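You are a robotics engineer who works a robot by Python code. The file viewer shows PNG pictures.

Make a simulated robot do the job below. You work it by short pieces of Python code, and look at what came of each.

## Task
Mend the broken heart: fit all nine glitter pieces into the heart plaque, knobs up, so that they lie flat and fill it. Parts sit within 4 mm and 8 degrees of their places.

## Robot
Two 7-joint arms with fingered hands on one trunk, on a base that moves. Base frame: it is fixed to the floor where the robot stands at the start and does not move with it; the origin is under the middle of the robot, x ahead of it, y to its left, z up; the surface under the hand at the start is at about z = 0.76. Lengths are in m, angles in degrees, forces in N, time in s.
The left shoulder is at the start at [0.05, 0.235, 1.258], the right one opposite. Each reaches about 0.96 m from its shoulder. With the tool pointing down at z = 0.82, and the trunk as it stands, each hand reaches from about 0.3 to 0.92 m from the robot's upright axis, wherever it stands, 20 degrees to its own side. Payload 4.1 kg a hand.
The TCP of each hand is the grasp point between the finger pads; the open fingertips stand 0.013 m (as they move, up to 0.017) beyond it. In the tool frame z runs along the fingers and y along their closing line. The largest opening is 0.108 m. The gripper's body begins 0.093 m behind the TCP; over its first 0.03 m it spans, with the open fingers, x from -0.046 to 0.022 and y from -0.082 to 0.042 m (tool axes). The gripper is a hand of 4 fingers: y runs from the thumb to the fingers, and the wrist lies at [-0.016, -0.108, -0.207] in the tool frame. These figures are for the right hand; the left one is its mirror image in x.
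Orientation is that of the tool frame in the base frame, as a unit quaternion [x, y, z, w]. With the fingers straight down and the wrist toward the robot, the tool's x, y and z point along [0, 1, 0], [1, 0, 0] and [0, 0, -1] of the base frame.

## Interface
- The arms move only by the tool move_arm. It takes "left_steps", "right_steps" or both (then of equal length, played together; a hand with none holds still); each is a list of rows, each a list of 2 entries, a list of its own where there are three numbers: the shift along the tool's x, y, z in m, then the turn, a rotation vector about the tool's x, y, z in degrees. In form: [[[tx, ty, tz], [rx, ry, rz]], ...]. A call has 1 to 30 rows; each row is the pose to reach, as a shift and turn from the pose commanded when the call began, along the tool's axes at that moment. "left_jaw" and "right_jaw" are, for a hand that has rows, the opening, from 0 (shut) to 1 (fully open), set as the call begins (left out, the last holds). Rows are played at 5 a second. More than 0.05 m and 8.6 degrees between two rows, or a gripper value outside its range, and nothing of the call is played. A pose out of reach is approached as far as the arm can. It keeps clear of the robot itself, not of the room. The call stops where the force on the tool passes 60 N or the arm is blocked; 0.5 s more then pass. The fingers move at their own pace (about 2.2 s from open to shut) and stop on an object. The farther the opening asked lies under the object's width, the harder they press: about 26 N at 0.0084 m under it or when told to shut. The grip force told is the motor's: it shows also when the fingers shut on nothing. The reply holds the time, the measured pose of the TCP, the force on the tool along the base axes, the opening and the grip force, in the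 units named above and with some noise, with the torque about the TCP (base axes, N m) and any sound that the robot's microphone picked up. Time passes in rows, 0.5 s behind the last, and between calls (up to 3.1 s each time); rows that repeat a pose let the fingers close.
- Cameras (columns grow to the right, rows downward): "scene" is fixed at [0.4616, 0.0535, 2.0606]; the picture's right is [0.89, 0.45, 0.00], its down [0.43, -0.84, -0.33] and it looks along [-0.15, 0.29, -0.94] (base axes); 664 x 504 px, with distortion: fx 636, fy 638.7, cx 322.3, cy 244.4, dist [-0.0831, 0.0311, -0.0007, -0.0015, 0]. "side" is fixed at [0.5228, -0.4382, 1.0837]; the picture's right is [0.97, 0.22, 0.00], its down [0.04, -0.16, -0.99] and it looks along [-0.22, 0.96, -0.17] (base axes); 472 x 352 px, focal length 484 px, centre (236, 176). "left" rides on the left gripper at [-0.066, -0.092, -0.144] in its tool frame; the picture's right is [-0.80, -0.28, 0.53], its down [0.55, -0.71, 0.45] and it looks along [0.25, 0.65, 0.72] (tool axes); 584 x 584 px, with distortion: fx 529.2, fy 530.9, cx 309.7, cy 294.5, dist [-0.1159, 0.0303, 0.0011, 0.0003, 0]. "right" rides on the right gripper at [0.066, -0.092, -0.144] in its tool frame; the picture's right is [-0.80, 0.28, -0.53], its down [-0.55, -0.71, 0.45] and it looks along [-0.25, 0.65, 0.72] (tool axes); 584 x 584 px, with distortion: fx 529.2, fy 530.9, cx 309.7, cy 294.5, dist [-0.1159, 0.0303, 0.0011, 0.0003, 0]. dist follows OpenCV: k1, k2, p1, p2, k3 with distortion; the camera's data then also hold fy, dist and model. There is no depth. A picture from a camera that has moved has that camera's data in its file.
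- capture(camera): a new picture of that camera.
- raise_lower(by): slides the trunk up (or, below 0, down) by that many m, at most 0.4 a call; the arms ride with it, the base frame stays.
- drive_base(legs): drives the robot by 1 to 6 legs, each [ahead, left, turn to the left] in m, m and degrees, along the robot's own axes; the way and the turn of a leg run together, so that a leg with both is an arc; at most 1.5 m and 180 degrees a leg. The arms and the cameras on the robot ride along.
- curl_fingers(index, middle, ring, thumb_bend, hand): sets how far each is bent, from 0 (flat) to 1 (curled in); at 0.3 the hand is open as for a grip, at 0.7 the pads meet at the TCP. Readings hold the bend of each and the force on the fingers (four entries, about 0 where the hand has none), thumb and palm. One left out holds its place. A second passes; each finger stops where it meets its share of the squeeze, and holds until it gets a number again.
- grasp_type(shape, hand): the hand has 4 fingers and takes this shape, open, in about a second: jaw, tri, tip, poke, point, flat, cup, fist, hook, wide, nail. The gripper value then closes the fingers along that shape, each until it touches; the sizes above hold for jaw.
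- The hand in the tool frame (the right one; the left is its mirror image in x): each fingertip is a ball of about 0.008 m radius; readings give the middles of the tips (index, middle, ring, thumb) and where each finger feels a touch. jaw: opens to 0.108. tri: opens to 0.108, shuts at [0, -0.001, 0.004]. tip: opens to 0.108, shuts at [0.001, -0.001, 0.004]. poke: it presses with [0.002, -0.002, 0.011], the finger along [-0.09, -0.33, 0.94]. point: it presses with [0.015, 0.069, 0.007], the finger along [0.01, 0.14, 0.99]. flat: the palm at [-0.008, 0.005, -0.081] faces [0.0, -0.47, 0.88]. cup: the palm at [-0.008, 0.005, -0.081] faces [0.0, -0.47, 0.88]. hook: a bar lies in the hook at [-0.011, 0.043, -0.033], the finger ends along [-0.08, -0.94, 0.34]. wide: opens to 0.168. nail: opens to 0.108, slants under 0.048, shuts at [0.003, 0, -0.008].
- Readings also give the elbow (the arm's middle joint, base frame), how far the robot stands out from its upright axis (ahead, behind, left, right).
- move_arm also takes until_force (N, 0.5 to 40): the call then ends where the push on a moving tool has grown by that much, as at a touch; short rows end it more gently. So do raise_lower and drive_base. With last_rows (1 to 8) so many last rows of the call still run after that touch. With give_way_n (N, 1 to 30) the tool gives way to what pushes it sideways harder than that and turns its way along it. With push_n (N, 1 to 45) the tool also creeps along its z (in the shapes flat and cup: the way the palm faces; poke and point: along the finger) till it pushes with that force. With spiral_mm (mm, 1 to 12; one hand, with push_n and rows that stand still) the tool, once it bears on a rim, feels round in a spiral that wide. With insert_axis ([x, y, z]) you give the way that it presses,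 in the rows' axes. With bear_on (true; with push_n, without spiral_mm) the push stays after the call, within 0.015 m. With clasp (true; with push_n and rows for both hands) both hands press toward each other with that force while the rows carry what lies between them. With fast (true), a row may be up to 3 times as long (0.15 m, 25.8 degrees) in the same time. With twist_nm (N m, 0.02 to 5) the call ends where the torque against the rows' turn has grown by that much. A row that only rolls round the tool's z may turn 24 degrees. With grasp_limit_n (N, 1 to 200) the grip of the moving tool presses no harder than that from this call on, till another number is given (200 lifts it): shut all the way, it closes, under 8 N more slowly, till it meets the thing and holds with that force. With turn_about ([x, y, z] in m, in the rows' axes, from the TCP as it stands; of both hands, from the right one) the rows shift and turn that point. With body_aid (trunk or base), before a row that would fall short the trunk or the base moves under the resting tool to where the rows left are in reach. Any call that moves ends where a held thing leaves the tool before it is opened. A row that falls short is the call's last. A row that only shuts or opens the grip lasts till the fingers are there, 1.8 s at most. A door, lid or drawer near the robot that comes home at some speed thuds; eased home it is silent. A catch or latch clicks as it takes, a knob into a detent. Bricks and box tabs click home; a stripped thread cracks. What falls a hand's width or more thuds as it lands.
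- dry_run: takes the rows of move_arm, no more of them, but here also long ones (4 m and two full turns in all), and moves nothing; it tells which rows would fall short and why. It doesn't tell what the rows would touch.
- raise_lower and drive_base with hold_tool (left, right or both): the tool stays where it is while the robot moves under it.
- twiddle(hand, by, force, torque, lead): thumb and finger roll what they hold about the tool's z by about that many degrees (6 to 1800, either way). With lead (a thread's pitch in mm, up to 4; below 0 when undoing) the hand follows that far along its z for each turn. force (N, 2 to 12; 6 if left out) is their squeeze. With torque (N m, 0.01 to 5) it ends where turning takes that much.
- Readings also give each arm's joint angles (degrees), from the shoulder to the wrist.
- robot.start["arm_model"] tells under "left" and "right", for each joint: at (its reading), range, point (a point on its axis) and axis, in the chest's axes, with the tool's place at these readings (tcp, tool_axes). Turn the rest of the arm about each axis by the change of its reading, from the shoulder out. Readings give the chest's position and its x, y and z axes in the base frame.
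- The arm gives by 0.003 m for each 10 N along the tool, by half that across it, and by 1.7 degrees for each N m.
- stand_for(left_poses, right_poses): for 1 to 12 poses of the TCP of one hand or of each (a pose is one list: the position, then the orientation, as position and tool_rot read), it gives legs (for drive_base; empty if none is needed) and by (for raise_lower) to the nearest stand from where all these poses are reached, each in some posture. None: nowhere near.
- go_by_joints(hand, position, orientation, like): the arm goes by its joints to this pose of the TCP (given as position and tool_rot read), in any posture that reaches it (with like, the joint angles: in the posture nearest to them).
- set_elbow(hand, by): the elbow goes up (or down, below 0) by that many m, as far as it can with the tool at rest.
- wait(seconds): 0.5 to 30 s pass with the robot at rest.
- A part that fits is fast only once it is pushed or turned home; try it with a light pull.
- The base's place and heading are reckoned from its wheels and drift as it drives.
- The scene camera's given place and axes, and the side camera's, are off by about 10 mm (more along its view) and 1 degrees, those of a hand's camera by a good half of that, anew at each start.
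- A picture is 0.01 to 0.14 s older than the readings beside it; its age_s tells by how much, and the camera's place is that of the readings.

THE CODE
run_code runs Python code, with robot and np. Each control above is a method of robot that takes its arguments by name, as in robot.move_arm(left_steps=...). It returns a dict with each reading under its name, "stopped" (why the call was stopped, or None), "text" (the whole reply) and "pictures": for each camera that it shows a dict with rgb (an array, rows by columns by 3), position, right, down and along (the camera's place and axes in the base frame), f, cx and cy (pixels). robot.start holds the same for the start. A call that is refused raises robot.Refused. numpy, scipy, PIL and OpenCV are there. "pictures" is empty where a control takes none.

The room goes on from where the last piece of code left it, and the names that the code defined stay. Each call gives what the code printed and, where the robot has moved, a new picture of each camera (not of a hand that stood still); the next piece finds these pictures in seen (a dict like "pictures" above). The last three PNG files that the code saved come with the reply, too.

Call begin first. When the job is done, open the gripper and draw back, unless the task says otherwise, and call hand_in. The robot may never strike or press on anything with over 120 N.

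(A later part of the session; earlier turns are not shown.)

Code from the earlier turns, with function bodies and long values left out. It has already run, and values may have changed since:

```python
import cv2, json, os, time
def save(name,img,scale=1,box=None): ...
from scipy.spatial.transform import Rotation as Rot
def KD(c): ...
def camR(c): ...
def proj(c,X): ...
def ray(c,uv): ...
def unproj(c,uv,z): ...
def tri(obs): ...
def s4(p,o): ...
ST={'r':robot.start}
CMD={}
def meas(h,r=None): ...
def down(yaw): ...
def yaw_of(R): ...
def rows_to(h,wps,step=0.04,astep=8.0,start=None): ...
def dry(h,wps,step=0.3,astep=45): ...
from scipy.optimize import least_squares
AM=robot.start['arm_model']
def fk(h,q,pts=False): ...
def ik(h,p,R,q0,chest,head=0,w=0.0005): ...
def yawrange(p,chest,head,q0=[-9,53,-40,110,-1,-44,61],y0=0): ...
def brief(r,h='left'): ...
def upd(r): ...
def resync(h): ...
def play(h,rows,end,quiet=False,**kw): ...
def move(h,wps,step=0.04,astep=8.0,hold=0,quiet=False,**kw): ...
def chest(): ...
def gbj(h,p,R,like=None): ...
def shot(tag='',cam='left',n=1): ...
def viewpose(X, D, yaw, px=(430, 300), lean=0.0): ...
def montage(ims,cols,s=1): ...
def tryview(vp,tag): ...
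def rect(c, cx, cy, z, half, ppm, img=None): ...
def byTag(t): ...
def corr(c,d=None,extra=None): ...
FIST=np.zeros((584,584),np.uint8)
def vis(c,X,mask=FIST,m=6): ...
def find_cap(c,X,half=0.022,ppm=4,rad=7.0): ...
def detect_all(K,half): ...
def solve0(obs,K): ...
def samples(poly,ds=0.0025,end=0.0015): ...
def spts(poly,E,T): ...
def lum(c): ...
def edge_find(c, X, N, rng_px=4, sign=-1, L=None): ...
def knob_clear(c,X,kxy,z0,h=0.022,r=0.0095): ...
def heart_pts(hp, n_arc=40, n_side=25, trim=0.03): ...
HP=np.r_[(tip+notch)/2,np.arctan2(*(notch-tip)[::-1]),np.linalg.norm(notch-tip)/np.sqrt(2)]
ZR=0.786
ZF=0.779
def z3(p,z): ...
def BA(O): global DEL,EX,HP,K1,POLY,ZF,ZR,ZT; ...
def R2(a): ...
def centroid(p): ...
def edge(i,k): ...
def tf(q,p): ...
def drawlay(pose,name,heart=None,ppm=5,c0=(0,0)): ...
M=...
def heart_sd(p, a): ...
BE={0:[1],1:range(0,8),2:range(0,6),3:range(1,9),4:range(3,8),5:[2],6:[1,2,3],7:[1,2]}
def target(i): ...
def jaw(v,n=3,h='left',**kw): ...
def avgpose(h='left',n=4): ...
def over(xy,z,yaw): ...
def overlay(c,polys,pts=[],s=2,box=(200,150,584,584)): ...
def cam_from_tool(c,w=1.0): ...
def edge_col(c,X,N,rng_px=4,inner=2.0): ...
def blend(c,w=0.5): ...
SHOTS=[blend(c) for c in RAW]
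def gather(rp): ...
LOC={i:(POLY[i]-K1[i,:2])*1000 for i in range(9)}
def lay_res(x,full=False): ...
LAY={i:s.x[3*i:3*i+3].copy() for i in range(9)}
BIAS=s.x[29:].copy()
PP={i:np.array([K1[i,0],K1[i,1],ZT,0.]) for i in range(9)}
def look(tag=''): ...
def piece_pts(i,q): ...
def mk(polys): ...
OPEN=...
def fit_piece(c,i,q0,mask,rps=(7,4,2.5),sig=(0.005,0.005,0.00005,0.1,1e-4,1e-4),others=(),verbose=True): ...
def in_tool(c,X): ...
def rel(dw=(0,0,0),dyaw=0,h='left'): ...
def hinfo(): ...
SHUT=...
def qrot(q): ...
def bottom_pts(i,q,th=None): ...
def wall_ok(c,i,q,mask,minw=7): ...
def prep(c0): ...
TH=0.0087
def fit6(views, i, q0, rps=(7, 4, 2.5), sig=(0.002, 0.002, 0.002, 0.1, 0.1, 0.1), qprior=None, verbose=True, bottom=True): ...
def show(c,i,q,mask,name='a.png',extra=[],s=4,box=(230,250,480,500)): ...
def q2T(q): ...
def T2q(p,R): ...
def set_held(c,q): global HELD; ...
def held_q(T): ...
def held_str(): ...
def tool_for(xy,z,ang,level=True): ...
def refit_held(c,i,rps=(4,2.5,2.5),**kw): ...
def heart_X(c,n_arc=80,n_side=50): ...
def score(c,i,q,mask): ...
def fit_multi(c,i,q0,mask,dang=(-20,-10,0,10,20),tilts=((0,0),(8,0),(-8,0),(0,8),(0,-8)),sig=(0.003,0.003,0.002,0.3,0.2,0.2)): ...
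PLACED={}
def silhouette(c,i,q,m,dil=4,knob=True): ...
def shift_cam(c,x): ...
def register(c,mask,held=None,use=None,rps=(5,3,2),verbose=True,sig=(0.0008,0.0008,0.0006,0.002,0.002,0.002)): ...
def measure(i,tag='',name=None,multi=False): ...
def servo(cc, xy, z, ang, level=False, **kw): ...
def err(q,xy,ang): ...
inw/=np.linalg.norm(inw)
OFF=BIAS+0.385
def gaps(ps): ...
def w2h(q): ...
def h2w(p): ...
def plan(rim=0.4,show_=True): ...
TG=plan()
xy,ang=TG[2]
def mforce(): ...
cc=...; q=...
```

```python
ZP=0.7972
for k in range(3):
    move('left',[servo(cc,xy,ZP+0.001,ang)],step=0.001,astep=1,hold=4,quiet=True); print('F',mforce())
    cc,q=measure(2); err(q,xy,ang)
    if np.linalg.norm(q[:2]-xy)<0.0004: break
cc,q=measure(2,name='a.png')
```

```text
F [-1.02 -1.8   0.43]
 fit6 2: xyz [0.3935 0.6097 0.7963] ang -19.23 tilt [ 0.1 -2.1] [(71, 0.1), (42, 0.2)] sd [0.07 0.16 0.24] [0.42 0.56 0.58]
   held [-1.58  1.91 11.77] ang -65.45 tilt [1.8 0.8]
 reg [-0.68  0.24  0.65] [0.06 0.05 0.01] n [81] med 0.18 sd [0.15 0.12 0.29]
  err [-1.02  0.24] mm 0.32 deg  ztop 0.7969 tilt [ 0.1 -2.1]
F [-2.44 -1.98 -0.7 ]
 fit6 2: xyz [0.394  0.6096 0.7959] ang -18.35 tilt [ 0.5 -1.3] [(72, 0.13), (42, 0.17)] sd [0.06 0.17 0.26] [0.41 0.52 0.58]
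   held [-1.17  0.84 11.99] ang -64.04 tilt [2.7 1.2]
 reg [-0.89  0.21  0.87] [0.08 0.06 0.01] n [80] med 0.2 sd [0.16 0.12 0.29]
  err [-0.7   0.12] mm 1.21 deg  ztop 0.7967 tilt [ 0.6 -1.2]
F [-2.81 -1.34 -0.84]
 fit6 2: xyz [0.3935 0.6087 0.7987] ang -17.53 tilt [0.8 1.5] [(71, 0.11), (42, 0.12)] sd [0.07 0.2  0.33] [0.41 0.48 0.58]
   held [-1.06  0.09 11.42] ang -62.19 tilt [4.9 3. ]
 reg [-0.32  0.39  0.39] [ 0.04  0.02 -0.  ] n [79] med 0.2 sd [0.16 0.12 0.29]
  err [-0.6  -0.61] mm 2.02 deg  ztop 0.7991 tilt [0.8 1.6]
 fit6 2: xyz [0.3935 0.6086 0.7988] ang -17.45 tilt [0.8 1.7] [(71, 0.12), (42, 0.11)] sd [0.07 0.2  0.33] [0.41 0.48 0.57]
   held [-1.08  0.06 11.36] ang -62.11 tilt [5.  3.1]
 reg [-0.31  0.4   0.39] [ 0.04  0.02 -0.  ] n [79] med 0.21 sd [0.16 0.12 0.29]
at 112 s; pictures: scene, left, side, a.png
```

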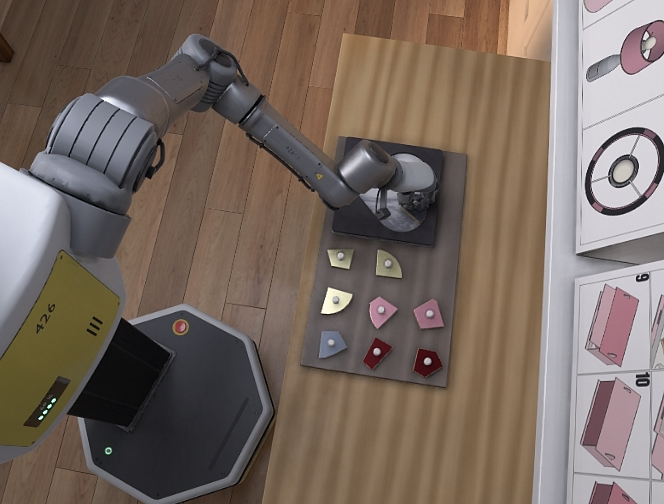

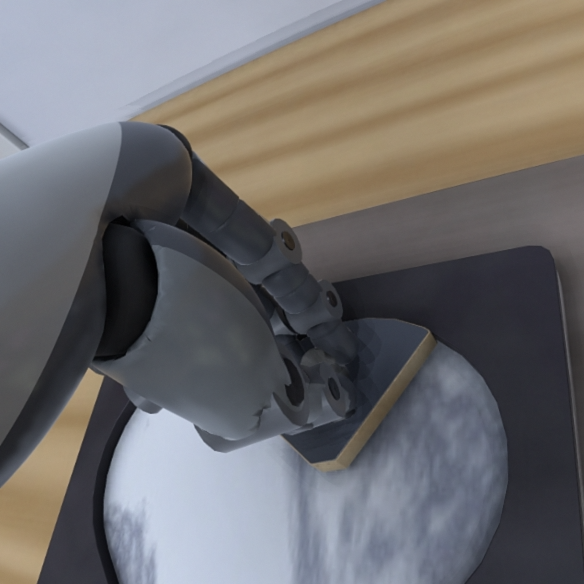

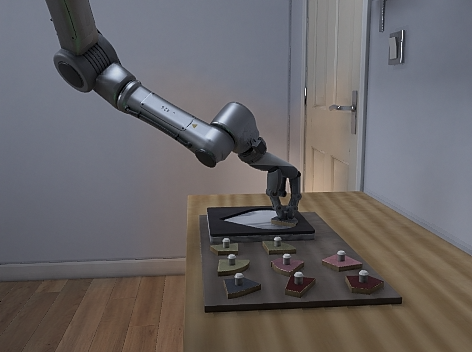

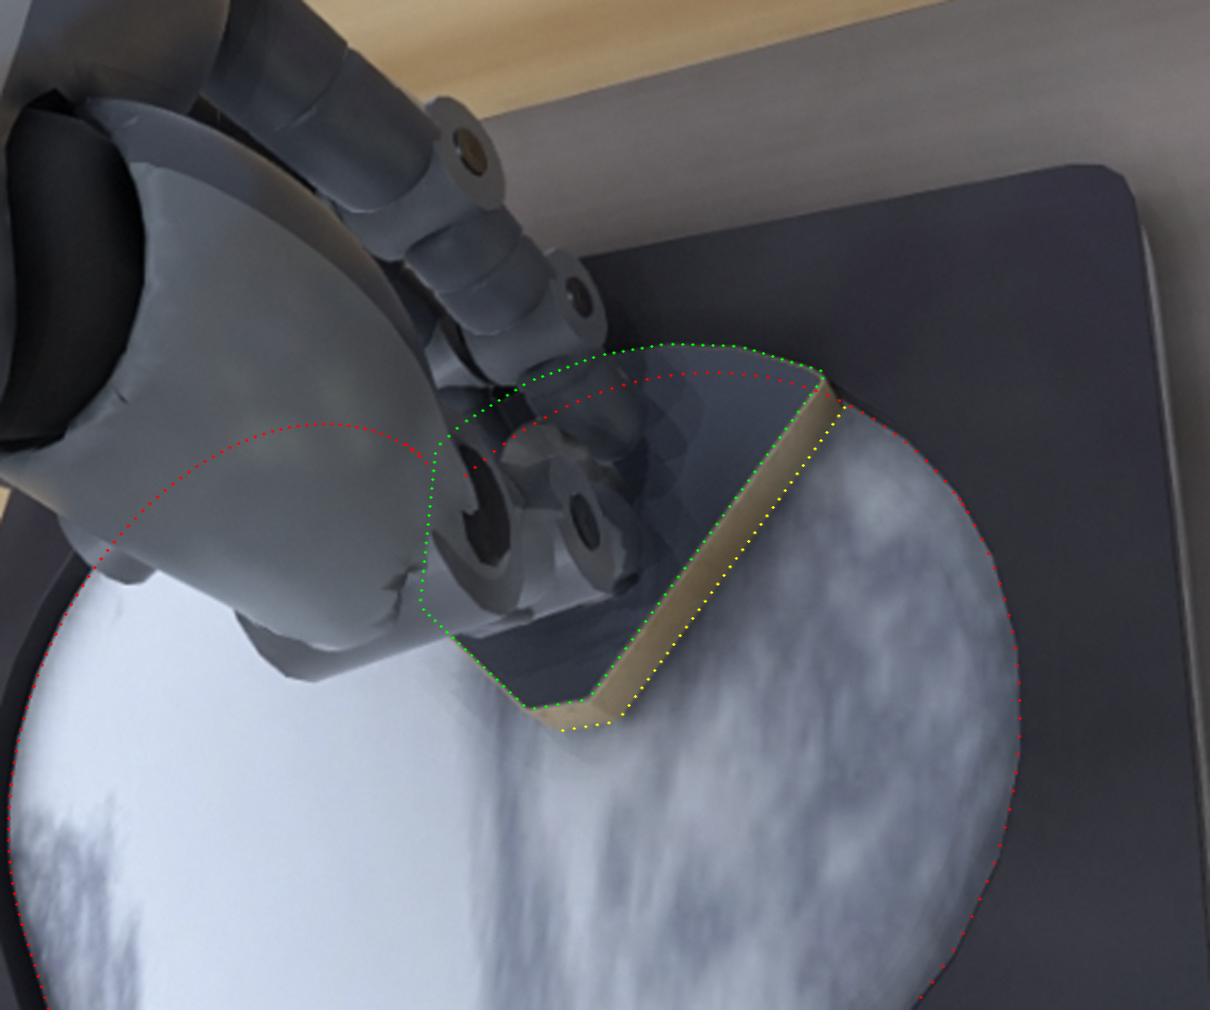

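```python
move('left',[servo(cc,xy+np.array([-0.0017,-0.0003]),ZP+0.0005,ang)],step=0.001,astep=1,hold=4,quiet=True); print('F',mforce())
cc,q=measure(2); err(q,xy,ang)
for k in range(5):
    move('left',[rel([0,0,-0.0008])],hold=4,quiet=True); F=mforce(); print('F',F)
    if F[2]>1.2: break
cc,q=measure(2); err(q,xy,ang); qrel=q.copy()
r=jaw(0.25,6); hinfo()
move('left',[rel([0,0,0.03])],step=0.005,hold=1)
c=look('after2'); q0=np.r_[qrel[:2],ZP,qrel[3]]
qq=fit6([(c,OPEN)],2,np.r_[q0,0,0],sig=(0.003,0.003,0.003,0.1,1e-4,1e-4)); cc=register(c,OPEN,(2,qq))
qq=fit6([(cc,OPEN)],2,qq,sig=(0.003,0.003,0.003,0.1,1e-4,1e-4)); err(qq,xy,ang)
show(cc,2,qq,OPEN,extra=[(heart_X(cc)[0],(255,0,0))],s=2.5,box=(100,180,584,584));
```

```text
F [-1.25 -1.22 -0.25]
 fit6 2: xyz [0.3928 0.6085 0.7987] ang -19.08 tilt [1.1 0.8] [(71, 0.09), (42, 0.07)] sd [0.08 0.2  0.33] [0.4  0.48 0.56]
   held [-1.08  0.34 11.08] ang -61.43 tilt [4.6 2.2]
 reg [-0.01  0.48  0.07] [ 0.01 -0.   -0.01] n [81] med 0.22 sd [0.16 0.11 0.29]
  err [-1.05 -0.73] mm 0.45 deg  ztop 0.7988 tilt [1.1 0.8]
F [-2.55 -1.97  0.83]
F [-1.62 -0.68  3.11]
 fit6 2: xyz [0.3938 0.6079 0.7969] ang -19.24 tilt [ 1.1 -0. ] [(71, 0.09), (42, 0.1)] sd [0.07 0.2  0.32] [0.4  0.5  0.57]
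   held [-0.91  0.62 11.34] ang -61.71 tilt [4.1 1.5]
 reg [-0.54  0.93  0.45] [ 0.06  0.02 -0.03] n [80] med 0.22 sd [0.16 0.12 0.29]
  err [-0.58 -0.81] mm 0.28 deg  ztop 0.7973 tilt [ 1.2 -0. ]
  tips [[-9.4, 21.2, 3.5], [10.1, 21.1, 4.4], [0.9, -22.7, 2.9]] ff [0.0, 0.3, 0.0, 0.0, 4.3, 0.1] touch [None, None, None, [0.0014, -0.0261, 0.0136]] open 0.0291 gf 0.0 F [-0.1, 0.07, 2.95]
t=121.4 left p=[0.3921 0.6089 0.8363] yaw=42.5 tilt=4.1 F=[0.6, 0.4, -0.5] open=0.0281 gf=0.1 q=[-22, 50, -13, 97, 2, -43, 78] stop=None
 fit6 2: xyz [0.3929 0.6094 0.7977] ang -19.64 tilt [ 0. -0.] [(88, 0.15), (42, 0.16)] sd [0.08 0.13 0.24] [0.11 0.01 0.01]
 reg [-0.04 -1.01  0.21] [0.02 0.02 0.01] n [73] med 0.22 sd [0.2  0.12 0.31]
 fit6 2: xyz [0.3928 0.6084 0.7979] ang -19.64 tilt [ 0. -0.] [(88, 0.14), (42, 0.15)] sd [0.08 0.13 0.24] [0.11 0.01 0.01]
  err [-0.98 -1.31] mm -0.10 deg  ztop 0.7979 tilt [ 0. -0.]
at 121 s; pictures: scene, left, side, a.png
```

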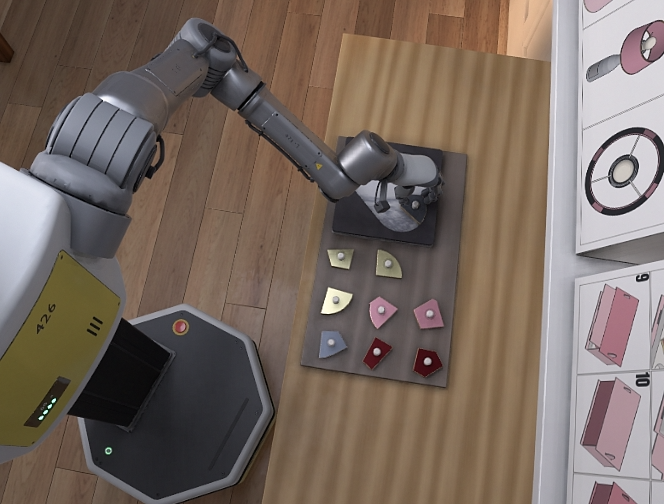

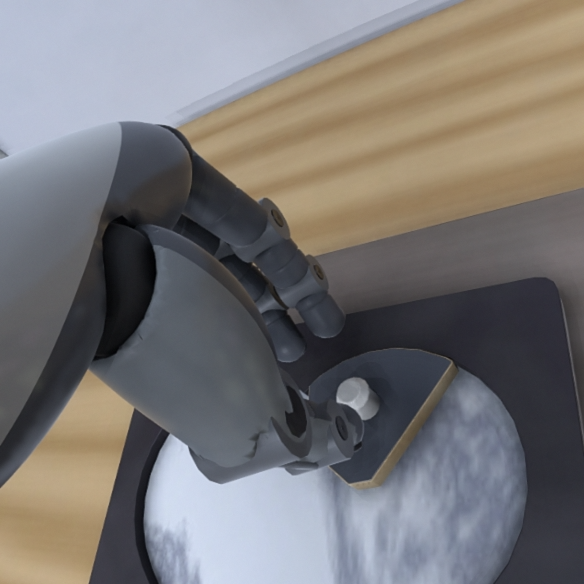

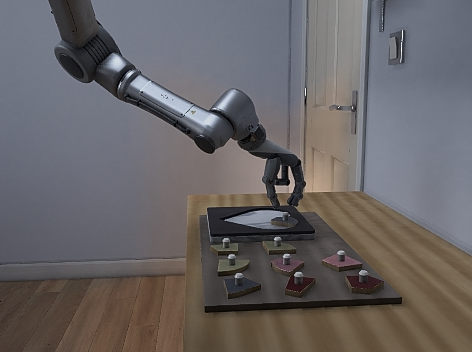

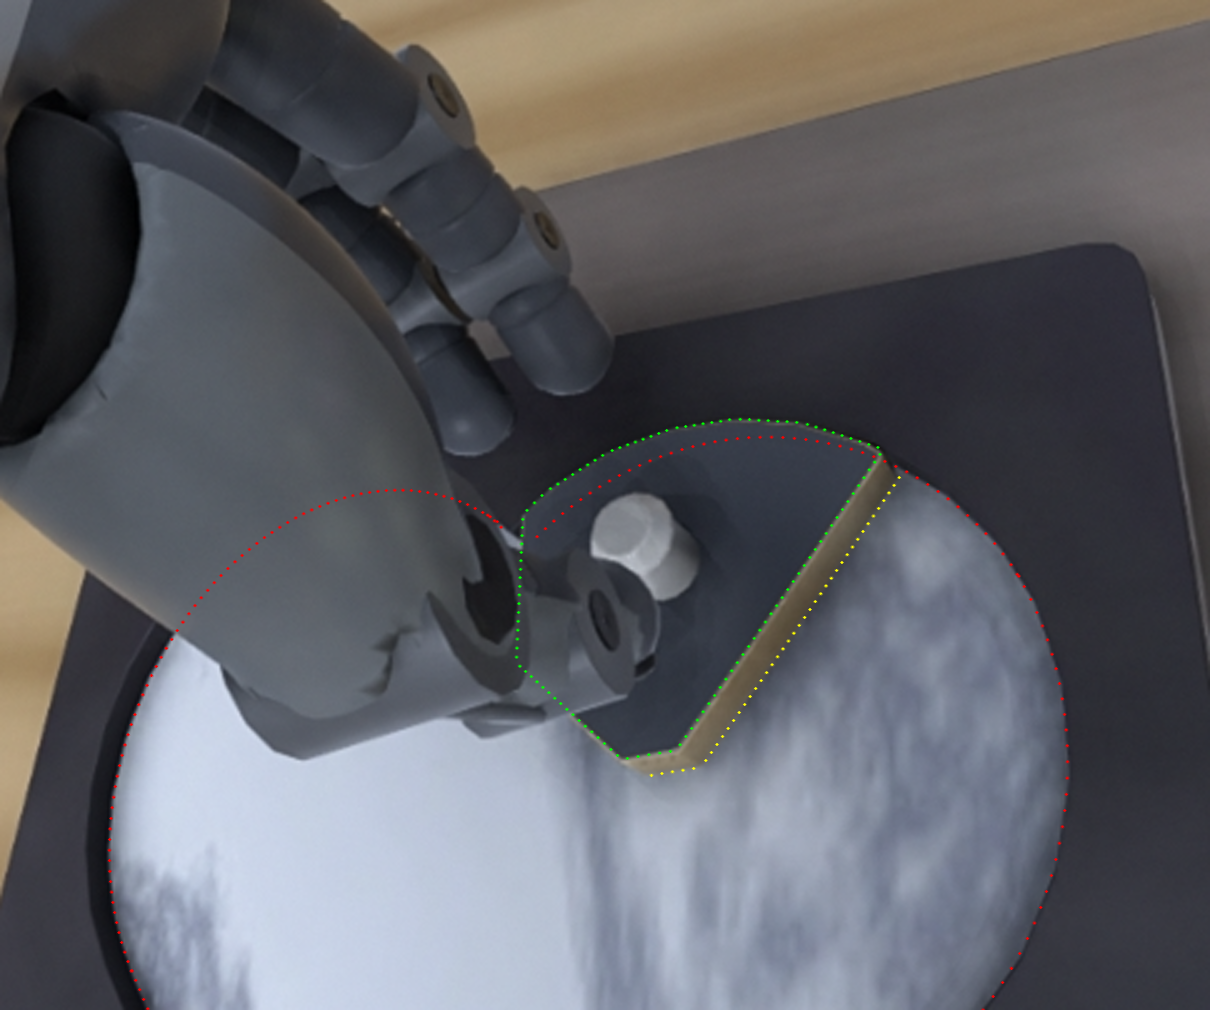

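```python
PLACED[2]=qq.copy()
move('left',[((0.36,0.60,0.93),down(40))],hold=0)
r=upd(robot.grasp_type(shape='fist',hand='left'))
N0=len(SHOTS); ims=[]
def tv(vp,tag):
    t=dry('left',[vp])
    if not t.startswith('every'): print(tag,t[:160]); return None
    rows=rows_to('left',[vp]); move('left',[vp],hold=min(3,30-len(rows))); c=look(tag); ims.append(c['rgb']); return c
HC=np.array([0.345,0.625,0.79])
tv(viewpose(HC,0.30,45,px=(450,400),lean=1),'h10')
tv(viewpose(HC,0.32,80,px=(450,380),lean=1),'h11')
tv(viewpose(HC,0.32,115,px=(450,380),lean=1),'h12')
tv(viewpose(HC,0.32,70,px=(440,400),lean=0.5),'h13')
tv(viewpose([0.37,0.61,0.79],0.28,30,px=(440,380),lean=0),'h14')
tv(viewpose([0.36,0.62,0.79],0.30,-15,px=(440,380),lean=0),'h15')
save('a.png',montage(ims,3,0.75))
```

```text
t=122.5 left p=[0.3607 0.5977 0.9261] yaw=39.9 tilt=0.4 F=[0.0, 0.8, 0.1] open=0.0281 gf=0.1 q=[-31, 61, -8, 115, 10, -53, 79] stop=None
  !! off by 0.0046 0.4
102, 0.0616, 0.0039], [-0.0287, 0.0621, -0.0001], [-0.0065, -0.061, 0.0014]]
right_joint angles: [74.5, 74.8, -61.4, 135.3, -117.3, 82.0, -100.3]
right_elbow: [0.3162, -0.5427, 1.4619]
left joints allow a turn about the tool's z of: [350.0, -80.0]
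trunk travel left (down, up): [-0.908, 0.032]
robot x, y, heading: [0.001, 0.0005, -0.1]
stands out: [0.562, 0.289, 0.659, 0.61]
chest position: [0.0028, 0.0003, 1.4018]
chest axes: [[1.0, -0.0001, -0.002], [0.0001, 1.0, -0.0006], [0.002, 0.0006, 1.0]]
t=125.5 left p=[0.308  0.6194 0.9122] yaw=45.0 tilt=0.3 F=[0.0, -0.2, -0.2] open=0.0001 gf=0.0 q=[-38, 59, -4, 114, 7, -50, 81] stop=None
t=127.6 left p=[0.313  0.5832 0.9275] yaw=80.0 tilt=0.5 F=[1.1, 0.6, -0.2] open=0.0001 gf=0.0 q=[-27, 47, -5, 121, 4, -89, 101] stop=None
t=129.7 left p=[0.3418 0.5718 0.9282] yaw=115.0 tilt=0.2 F=[0.9, 0.0, 0.1] open=0.0001 gf=0.1 q=[-11, 46, -10, 114, 14, -115, 130] stop=None
t=132.0 left p=[0.3168 0.6255 0.9328] yaw=69.9 tilt=13.2 F=[-0.2, 0.0, -0.1] open=0.0001 gf=0.1 q=[-33, 61, 1, 115, 28, -67, 94] stop=None
t=134.2 left p=[0.3643 0.656  0.8885] yaw=28.2 tilt=27.6 F=[0.2, 0.2, 0.1] open=0.0001 gf=0.0 q=[-14, 73, -15, 90, 72, -50, 33] stop=None
  !! off by 0.004 0.3
2, 0.0616, 0.0039], [-0.0287, 0.0621, -0.0001], [-0.0065, -0.061, 0.0014]]
right_joint angles: [74.3, 74.8, -61.5, 135.5, -117.6, 82.0, -100.2]
right_elbow: [0.3154, -0.5418, 1.4666]
left joints allow a turn about the tool's z of: [70.0, -140.0]
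trunk travel left (down, up): [-0.908, 0.032]
robot x, y, heading: [0.001, 0.0005, -0.1]
stands out: [0.562, 0.289, 0.742, 0.61]
chest position: [0.0035, 0.0015, 1.4023]
chest axes: [[1.0, -0.0001, -0.0028], [0.0001, 1.0, -0.0013], [0.0028, 0.0013, 1.0]]
t=136.3 left p=[0.3874 0.6563 0.9116] yaw=-17.1 tilt=27.6 F=[-1.3, -0.2, -0.2] open=0.0001 gf=0.0 q=[-1, 74, -20, 84, 87, -60, -19] stop=None
at 136 s; pictures: scene, left, side, a.png
```

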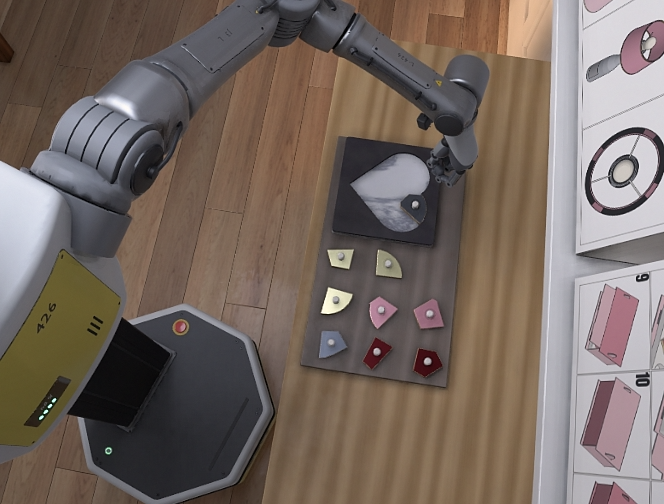

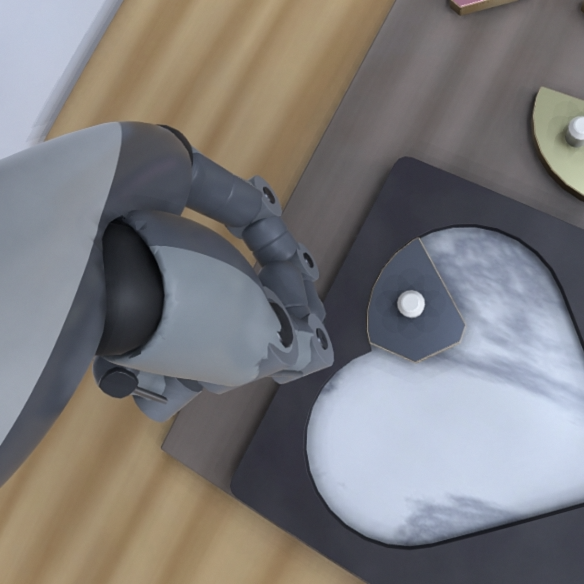

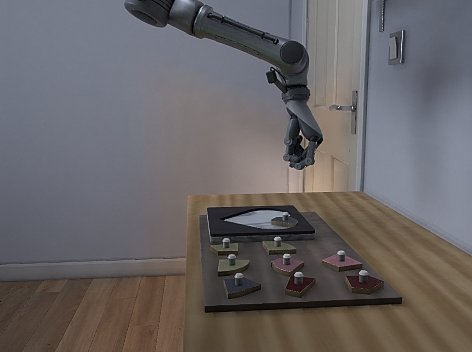

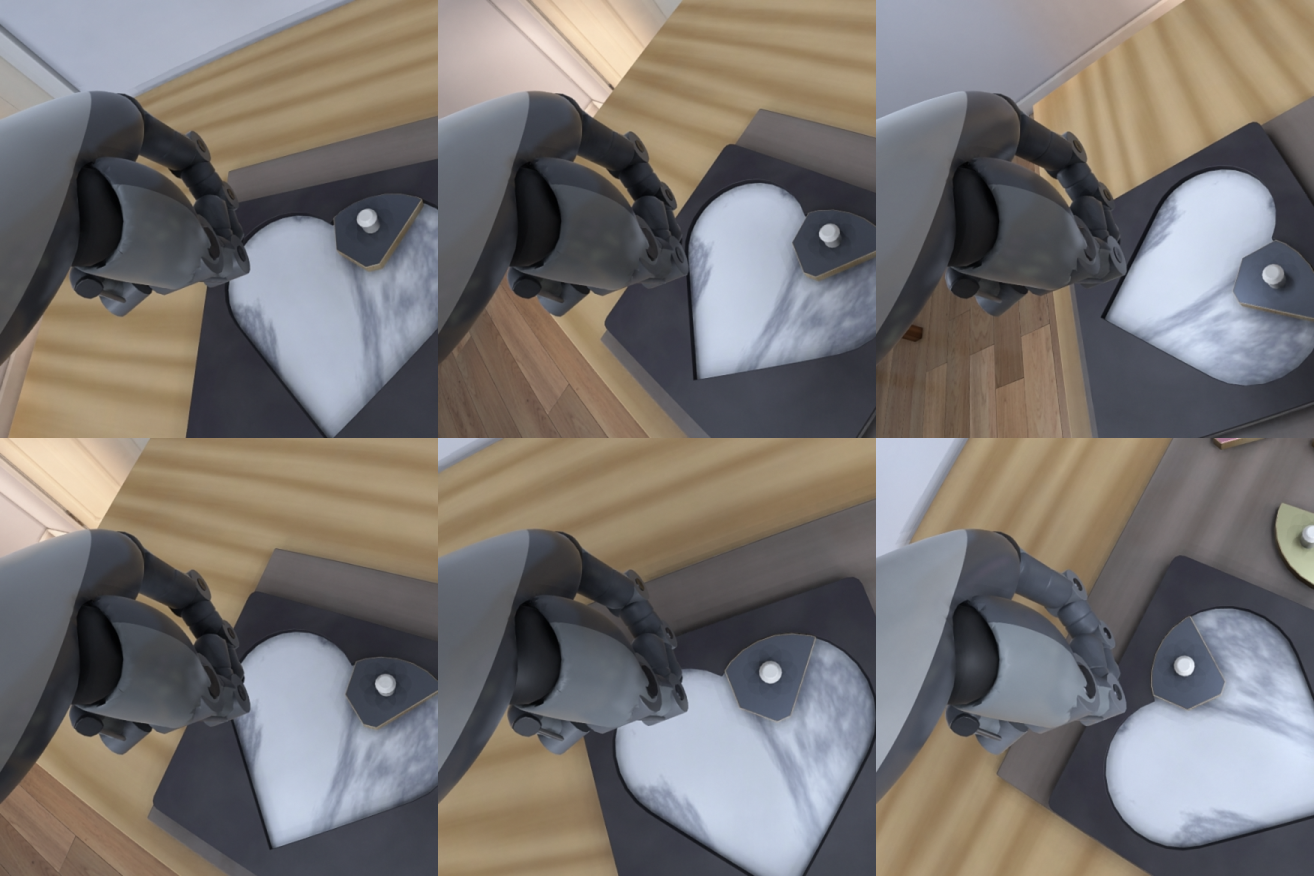

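```python
FIST2=FIST|mk([[(280,200),(325,255),(342,365),(280,392),(200,400),(165,428),(90,395),(90,300)]])
VW=[(prep(c),FIST2,True) for c in SHOTS[N0:N0+6]]+[(prep(byTag('after2')),OPEN,True)]+[(corr(SHOTS[j]),FIST,False) for j in(0,1,11,12,13,14)]
for v in VW:
    if 'T' not in v[0]: v[0]['T']=(v[0]['tool'][0],v[0]['tool'][1])
def heart_ba(VW,x=None,nit=(4,2.5,2.5)):
    nv=len(VW); x0=np.r_[HP,ZR,ZF,0.,0.,PLACED[2][:4],np.zeros(6*nv)] if x is None else x
    sig=np.r_[0.01,0.01,0.1,0.01,0.01,0.01,0.0005,0.3,0.01,0.01,0.01,0.1,np.tile([0.0006,0.0006,0.0006,0.0015,0.0015,0.0015],nv)]
    xp=x0.copy(); xp[12:]=0; xp[6:8]=0; x=x0.copy()
    arc=np.tile(np.r_[np.zeros(50),np.ones(80)],2)
    def hx(x,far):
        p,n=heart_pts(x[:4],80,50); return np.c_[p+n*(arc*x[6])[:,None],np.where(far,x[5],x[4])],z3(n,0)
    for rp in nit:
        D=[]
        for k,(c,mask,has) in enumerate(VW):
            cc=shift_cam(c,x[12+6*k:18+6*k]); q=np.r_[x[8:12],0,0]
            m=silhouette(cc,2,q,mask,5) if has else mask
            p,n=heart_pts(x[:4],80,50); far=((p-cc['position'][:2])*n).sum(1)>0
            X,N=hx(x,far); ok=vis(cc,X,m)&vis(cc,X-0.003*N,m); e,n,st=edge_find(cc,X[ok],N[ok],rp); g=st>0.01
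            D.append((k,'H',np.where(ok)[0][g],e[g],n[g],far))
            if has:
                X,N=piece_pts(2,q); ok=vis(cc,X,mask)&knob_clear(cc,X,q[:2],q[2],h=0.018,r=0.0085); e,n,st=edge_col(cc,X[ok],N[ok],rp); g=st>0.025
                D.append((k,'P',np.where(ok)[0][g],e[g],n[g],None))
        def res(x):
            cs=[shift_cam(v[0],x[12+6*k:18+6*k]) for k,v in enumerate(VW)]; XP=piece_pts(2,np.r_[x[8:12],0,0])[0]
            return [((proj(cs[k],(hx(x,far)[0] if t=='H' else XP)[idx])-e)*n).sum(1)+(x[7] if t=='H' else 0) for k,t,idx,e,n,far in D]
        def f(x):
            r=np.concatenate(res(x))/0.8; return np.r_[np.sign(r)*np.sqrt(np.log1p(r*r*4))/2,(x-xp)/sig]
        s=least_squares(f,x,x_scale=np.minimum(sig,np.where(sig>0.05,sig,0.001)),max_nfev=8); x=s.x
    sd=np.sqrt(np.diag(np.linalg.inv(s.jac.T@s.jac)))
    print('HP',x[:4].round(5),'ZR,ZF',x[4:6].round(4),'arc,bias',x[6:8].round(5),'piece',x[8:12].round(4),'\nsd',sd[:12].round(4)); print([round(float(np.median(np.abs(r))),2) for r in res(x)])
    print(np.c_[x[12:].reshape(-1,6)[:,:3]*1000,np.degrees(x[12:].reshape(-1,6)[:,3:])].round(2))
    return x
np.set_printoptions(suppress=True)
xh=heart_ba(VW)
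ims=[]
for k in(4,5):
    cc=shift_cam(VW[k][0],xh[12+6*k:18+6*k]); ims.append(rect(cc,0.39,0.61,0.795,0.05,6))
save('a.png',montage(ims,2))
```

```text
HP [0.31729 0.62002 0.32036 0.11167] ZR,ZF [0.7925 0.7864] arc,bias [-0.00024  0.35836] piece [ 0.3934  0.6103  0.7954 -0.3407] 
sd [0.0002 0.0002 0.0006 0.0001 0.0004 0.0004 0.     0.1006 0.0002 0.0002
 0.0003 0.0017]
[0.06, 0.26, 0.09, 0.15, 0.09, 0.19, 0.09, 0.09, 0.07, 0.1, 0.11, 0.13, 0.18, 0.22, 0.08, 0.09, 0.07, 0.07, 0.09, 0.07]
[[-0.41  0.59  0.53  0.05  0.04  0.01]
 [-0.7  -0.07  0.45  0.02  0.01  0.02]
 [-0.12 -1.05 -0.12 -0.01 -0.    0.01]
 [ 1.04  0.05 -0.32 -0.02 -0.06 -0.04]
 [-0.66 -0.49  0.41 -0.01  0.01 -0.02]
 [-0.12  0.33 -1.12  0.02 -0.05 -0.  ]
 [ 0.35 -0.36  0.08 -0.03 -0.01  0.04]
 [-0.06 -0.13 -0.26 -0.01  0.   -0.04]
 [-0.17  0.27 -0.11 -0.    0.    0.03]
 [-0.1   0.34  0.55  0.02  0.01 -0.04]
 [ 0.32 -0.31 -0.12 -0.02 -0.03  0.05]
 [ 0.11  0.31 -0.03  0.03 -0.02  0.04]
 [ 0.52  0.52  0.06  0.06 -0.02 -0.03]]
at 136 s; pictures: a.png
```

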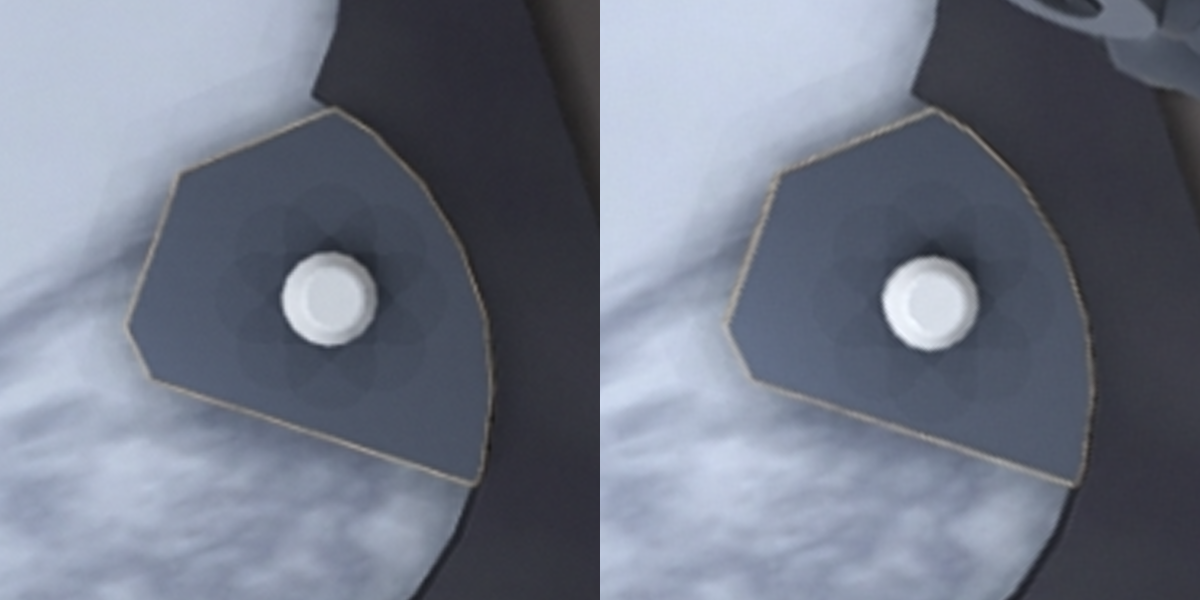

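```python
HP=xh[:4].copy(); ZR,ZF=xh[4:6]; ARC=xh[6]; EB=xh[7]; ZP=xh[10]; PLACED[2]=np.r_[xh[8:12],0,0]
_hs=heart_sd
def heart_sd(p,a):
    h=a/np.sqrt(2); q=np.c_[p[:,0],np.abs(p[:,1])]; c=np.array([h/2,h/2])
    along=(q-c)@np.array([1,1])/np.sqrt(2); side=(q-np.array([-h,0]))@np.array([-1,1])/np.sqrt(2)
    return np.where(along>0,np.linalg.norm(q-c,axis=1)-a/2-ARC*1000*np.clip(along/3,0,1),side)
s=least_squares(lay_res,np.r_[np.concatenate([LAY[i] for i in range(9)]),1,1,np.zeros(9)])
print('gap',s.x[27:29],'bias',s.x[29:].round(2),'rms',s.fun.std())
LAY={i:s.x[3*i:3*i+3].copy() for i in range(9)}; BIAS=s.x[29:].copy(); LAY[2][2]-=np.radians(0.5); OFF=BIAS+0.385
ARCM=np.tile(np.r_[np.zeros(50),np.ones(80)],2)
def heart_X(c):
    p,n=heart_pts(HP,80,50); p=p+n*(ARCM*ARC)[:,None]; far=((p-c['position'][:2])*n).sum(1)>0
    return np.c_[p,np.where(far,ZF,ZR)],z3(n,0),far
_ef=edge_find
def edge_heart(c,X,N,rp):
    e,n,st=_ef(c,X,N,rp); return e-EB*n,n,st
edge_find=edge_heart
def fit7(c,mask,i,q0,qprior=None,rps=(7,4,2.5),sig=(0.002,0.002,0.0004,0.1,0.05,0.05),others=(),verbose=True,bottom=True,soff=0.5):
    # as fit6, with a free edge offset in pixels, so that size does not decide the depth
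    q=np.r_[q0,np.zeros(6-len(q0))]; x0=np.r_[q if qprior is None else qprior,0,0]; x=np.r_[q,0,0]; sig=np.r_[sig,soff,0.7]
    for rp in rps:
        q=x[:6]; X,N=piece_pts(i,q); ok=vis(c,X,mask)&knob_clear(c,X,q[:2],q[2],h=0.018,r=0.0085)
        for o in others: ok&=knob_clear(c,X,o[:2],o[2],h=0.018,r=0.0085)
        e,n,st=edge_col(c,X[ok],N[ok],rp); g=st>0.025; D=[(0,np.where(ok)[0][g],e[g],n[g],0.6)]
        ok=wall_ok(c,i,q,mask,8)
        if bottom and ok.sum()>3 and rp<=4:
            B,N=bottom_pts(i,q); e,n,st=edge_col(c,B[ok],N[ok],rp,1.0); g=st>0.025; D.append((1,np.where(ok)[0][g],e[g],n[g],1.2))
        def res(x):
            Z=(piece_pts(i,x[:6])[0],bottom_pts(i,x[:6])[0])
            return [(((proj(c,Z[k][idx])-e)*n).sum(1)+x[6+k])/sg for k,idx,e,n,sg in D]
        def f(x):
            r=np.concatenate(res(x)); return np.r_[np.sign(r)*np.sqrt(np.log1p(2*r*r)/2),(x-x0)/sig]
        s=least_squares(f,x,x_scale=np.minimum(sig,[0.001,0.001,0.001,0.02,0.02,0.02,0.5,0.5])); x=s.x
    sd=np.sqrt(np.diag(np.linalg.inv(s.jac.T@s.jac))); q=x[:6]
    if verbose: print(f' fit {i}: {q[:3].round(4)} ang {np.degrees(q[3]):.2f} tilt {np.degrees(q[4:]).round(1)} off {x[6:].round(2)}',[(len(r),round(float(np.median(np.abs(r))*d[4]),2)) for r,d in zip(res(x),D) if len(r)],f'sd {(sd[:3]*1000).round(2)} {np.degrees(sd[3:6]).round(1)}')
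    return q
FLAT=(0.003,0.003,0.0001,0.1,1e-4,1e-4)
c=prep(byTag('after2')); P2=PLACED.pop(2); cc=register(c,OPEN,(2,P2)); PLACED[2]=P2
qq=fit7(cc,OPEN,2,P2,sig=FLAT); print(P2)
TG=plan()
for i in TG: print(i,TG[i][0].round(4),((TG[i][0]-target(i)[0])*1000).round(2),round(np.degrees(TG[i][1])-target(i)[1],2))
print('P2 from nominal',(P2[:2]-target(2)[0])*1000,np.degrees(P2[3])-target(2)[1])
```

```text
gap [1.61060108 1.19686202] bias [-0.03 -0.    0.26  0.04 -0.43 -0.4   0.27  0.11  0.18] rms 0.1033260481673658
 reg [ 0.36 -0.46  0.06] [ 0. -0.  0.] n [74] med 0.15 sd [0.2  0.12 0.31]
 fit 2: [0.3937 0.6103 0.7954] ang -19.59 tilt [ 0. -0.] off [0.69 0.59] [(88, 0.11), (42, 0.1)] sd [0.07 0.08 0.1 ] [0.1 0.  0. ]
[ 0.39339416  0.61025631  0.79544016 -0.34067073  0.          0.        ]
{(4, 8): ((1.4), (1.5)), (4, 3): ((1.0), (1.1)), (4, 2): ((1.0), (1.2)), (8, 2): ((1.0), (1.3)), (2, 5): ((1.5), (1.6)), (8, 5): ((1.1), (1.8)), (2, 1): ((1.3), (1.6)), (5, 1): ((1.3), (1.3)), (3, 6): ((1.0), (1.4)), (6, 8): ((1.1), (1.5)), (6, 0): ((1.2), (1.6)), (0, 8): ((1.2), (1.2)), (5, 7): ((1.1), (1.5)), (0, 7): ((1.0), (1.2)), (0, 'H'): ((0.3), (0.3)), (1, 'H'): ((0.1), (0.5)), (2, 'H'): ((0.2), (0.8)), (3, 'H'): ((0.2), (0.5)), (4, 'H'): ((0.2), (1.1)), (5, 'H'): ((0.3), (0.3)), (6, 'H'): ((0.2), (0.6)), (7, 'H'): ((0.2), (0.4))}
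0 [0.2868 0.632 ] [-0.53  0.01] -0.12
1 [0.3802 0.5651] [ 0.26 -0.47] -0.0
3 [0.3484 0.702 ] [0.09 0.63] 0.01
4 [0.3736 0.6643] [0.18 0.54] -0.1
5 [0.3323 0.5801] [-0.22 -0.49] 0.04
6 [0.3078 0.6762] [-0.24  0.49] -0.22
7 [0.2787 0.5955] [-0.66 -0.27] -0.04
8 [0.3377 0.6305] [-0.17  0.06] -0.21
P2 from nominal [0.20123199 0.24300409] 0.07042726860208859
at 136 s; pictures: none, as the robot has not moved
```

```python
def elbow_family(p,yaw,seeds=None):
    out=[]
    for q0 in seeds or [[-9,20,-10,100,0,-60,60],[-9,53,-40,110,-1,-44,61],[10,80,-60,110,60,-20,10],[20,50,-40,110,90,-40,-20]]:
        for j2 in (20,45,70,90):
            m=AM['left']; rg=np.array(m['range']); pc=np.array(p)-chest(); Rc=down(yaw).as_matrix()
            def f(q):
                a,B=fk('left',q); return np.r_[(a-pc)*10,cv2.Rodrigues(B@Rc.T)[0].ravel()*2,(q[1]-j2)*0.0005]
            s=least_squares(f,np.clip(q0,rg[:,0]+1,rg[:,1]-1),bounds=(rg[:,0],rg[:,1]),x_scale=50,max_nfev=25)
            if np.linalg.norm(s.fun[:6])<0.01 and not any(np.abs(s.x-o).max()<8 for o in out): out.append(s.x)
    return out
for p,yaw in [((0.427,0.37,0.80),-45),((0.427,0.37,0.80),-20),((0.374,0.664,0.81),95),((0.374,0.664,0.81),120),((0.33,0.58,0.81),-20),((0.33,0.58,0.81),-50)]:
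    print(p,yaw)
    for q in elbow_family(p,yaw,[[-9,53,-40,110,-1,-44,61] if yaw>-30 else [20,50,-40,110,90,-40,-20]]): print('   ',q.round(0),(fk('left',q,True)[2][3]+chest()).round(2))
```

```text
(0.427, 0.37, 0.8) -45
    [ -7.  51. -29. 104.  58. -37. -27.] [0.06 0.53 1.15]
    [  7.  65. -58. 103.  46. -16.  -1.] [0.12 0.57 1.22]
    [ 11.  67. -66. 101.  36. -11.  12.] [0.14 0.58 1.24]
(0.427, 0.37, 0.8) -20
    [-14.  40. -22. 106.  28. -40.   5.] [0.01 0.47 1.11]
    [ -8.  53. -40. 104.  16. -29.  32.] [0.05 0.53 1.16]
    [  1.  62. -56. 100.  -2. -22.  60.] [0.09 0.56 1.2 ]
(0.374, 0.664, 0.81) 95
    [ -5.  27.   8.  80. -10. -77.  90.] [0.06 0.42 1.06]
    [ -8.  46. -17.  84.   8. -77. 112.] [0.05 0.51 1.13]
    [ -2.  62. -40.  87.  20. -73. 130.] [0.08 0.57 1.2 ]
    [ -5.  57. -32.  86.  17. -75. 125.] [0.07 0.55 1.18]
(0.374, 0.664, 0.81) 120
    [  1.  29.   4.  73.  -5. -92. 111.] [0.11 0.43 1.07]
    [ -0.  45. -18.  78.  16. -91. 129.] [0.1  0.5  1.13]
    [  2.  53. -30.  80.  26. -88. 138.] [0.11 0.53 1.16]
(0.33, 0.58, 0.81) -20
    [-17.  73. -44.  87.  14.   8.  44.] [0.02 0.6  1.28]
    [-15.  75. -46.  90.  30.   6.  29.] [0.03 0.6  1.29]
    [-14.  77. -46.  94.  57.   3.   4.] [0.04 0.61 1.3 ]
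    [-13.  77. -45.  96.  74.   0. -12.] [0.04 0.61 1.3 ]
(0.33, 0.58, 0.81) -50
    [-16.  62. -11.  84. 105. -48. -80.] [0.02 0.57 1.22]
    [-13.  69. -22.  83. 117. -40. -85.] [0.04 0.59 1.25]
    [ -9.  73. -31.  83. 126. -37. -90.] [0.06 0.6  1.27]
at 136 s; pictures: none, as the robot has not moved
```

```python
def ikj(p,yaw,j2=50,seed=None):
    rg=np.array(AM['left']['range']); pc=np.array(p)-chest(); Rc=down(yaw).as_matrix()
    if seed is None: seed=[-10,50,-25,105,5,-55,60+0.5*yaw] if yaw>-22 else [-10,52,-25,100,70,-40,-30]
    def f(q):
        a,B=fk('left',q); return np.r_[(a-pc)*10,cv2.Rodrigues(B@Rc.T)[0].ravel()*2,(q[1]-j2)*0.0001]
    s=least_squares(f,np.clip(seed,rg[:,0]+1,rg[:,1]-1),bounds=(rg[:,0],rg[:,1]),x_scale=50,max_nfev=80)
    assert np.linalg.norm(s.fun[:6])<0.02,(s.x,s.fun)
    return s.x
def transit(p,yaw,j2=50,seed=None):
    assert CMD['left'][0][2]>0.885 and p[2]>0.885
    q=ikj(p,yaw,j2,seed); return gbj('left',p,down(yaw),q)
KOFF=np.array([-0.0004,0.0012,0])
def approach(i,yaw,j2=50,tr=True,op=0.28,gapz=0.0140):
    q=np.r_[PP[i][:4],0,0]
    if tr: transit(over(q[:2],0.90,yaw)[0],yaw,j2)
    move('left',[over(q[:2],q[2]+0.04,yaw)],step=0.025,hold=2,jaw=op,quiet=True)
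    for dz in(0.022,gapz):
        c=look(); q=fit7(c,OPEN,i,q,rps=(8,5,2.5,2.5),sig=FLAT); k=in_tool(c,q[:3])
        d=c['T'][1].apply(k-KOFF-[0,0,dz]); print('  knob in tool',(k*1000).round(2))
        assert np.linalg.norm(d[:2])<0.008
        move('left',[rel([d[0],d[1],0]),rel(d)],step=0.005,hold=2,quiet=True)
    c=look(); q=fit7(c,OPEN,i,q,rps=(5,2.5,2.5),sig=FLAT); k=in_tool(c,q[:3]); print('  knob in tool',(k*1000).round(2)); brief(ST['r']); hinfo()
    return c,q
move('left',[((0.39,0.60,0.95),down(-10))],hold=0)
r=upd(robot.grasp_type(shape='tri',hand='left')); jaw(0.28,3)
c,q=approach(4,-25,48)
show(c,4,q,OPEN);
```

```text
t=137.7 left p=[0.3901 0.6006 0.9494] yaw=-10.0 tilt=0.3 F=[0.2, 0.3, -1.2] open=0.0001 gf=0.0 q=[-31, 72, -2, 109, 65, -28, 1] stop=None
t=142.4 left p=[0.4254 0.3707 0.9003] yaw=-25.0 tilt=0.2 F=[0.3, -0.1, -0.4] open=0.0311 gf=0.1 q=[-13, 57, -25, 122, 32, -43, 16] stop=None
 fit 4: [0.4262 0.3706 0.7807] ang 0.10 tilt [ 0. -0.] off [-0.66  1.36] [(88, 0.13), (32, 0.36)] sd [0.07 0.07 0.1 ] [0.2 0.  0. ]
  knob in tool [-0.32  0.35 38.69]
 fit 4: [0.4274 0.3706 0.7807] ang 0.21 tilt [ 0. -0.] off [-0.45  1.47] [(58, 0.15), (30, 0.36)] sd [0.1 0.1 0.1] [0.2 0.  0. ]
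  knob in tool [-0.23  3.07 23.85]
 fit 4: [0.4274 0.3715 0.7807] ang 0.39 tilt [ 0. -0.] off [-0.5   1.42] [(46, 0.24), (26, 0.43)] sd [0.11 0.12 0.1 ] [0.2 0.  0. ]
  knob in tool [ 0.29  0.04 14.15]
t=146.4 left p=[0.4263 0.3711 0.7942] yaw=-25.0 tilt=0.2 F=[-0.4, 0.4, 0.9] open=0.0311 gf=0.0 q=[-11, 48, -31, 105, 29, -33, 9] stop=None
  tips [[-8.5, 22.6, 4.3], [9.2, 24.0, 4.5], [0.5, -22.4, 2.3]] ff [0.0, 0.0, 0.0, 0.0, 0.3, 0.0] touch None open 0.0311 gf 0.0 F [-0.48, 0.29, -0.06]
at 146 s; pictures: scene, left, side, a.png
```

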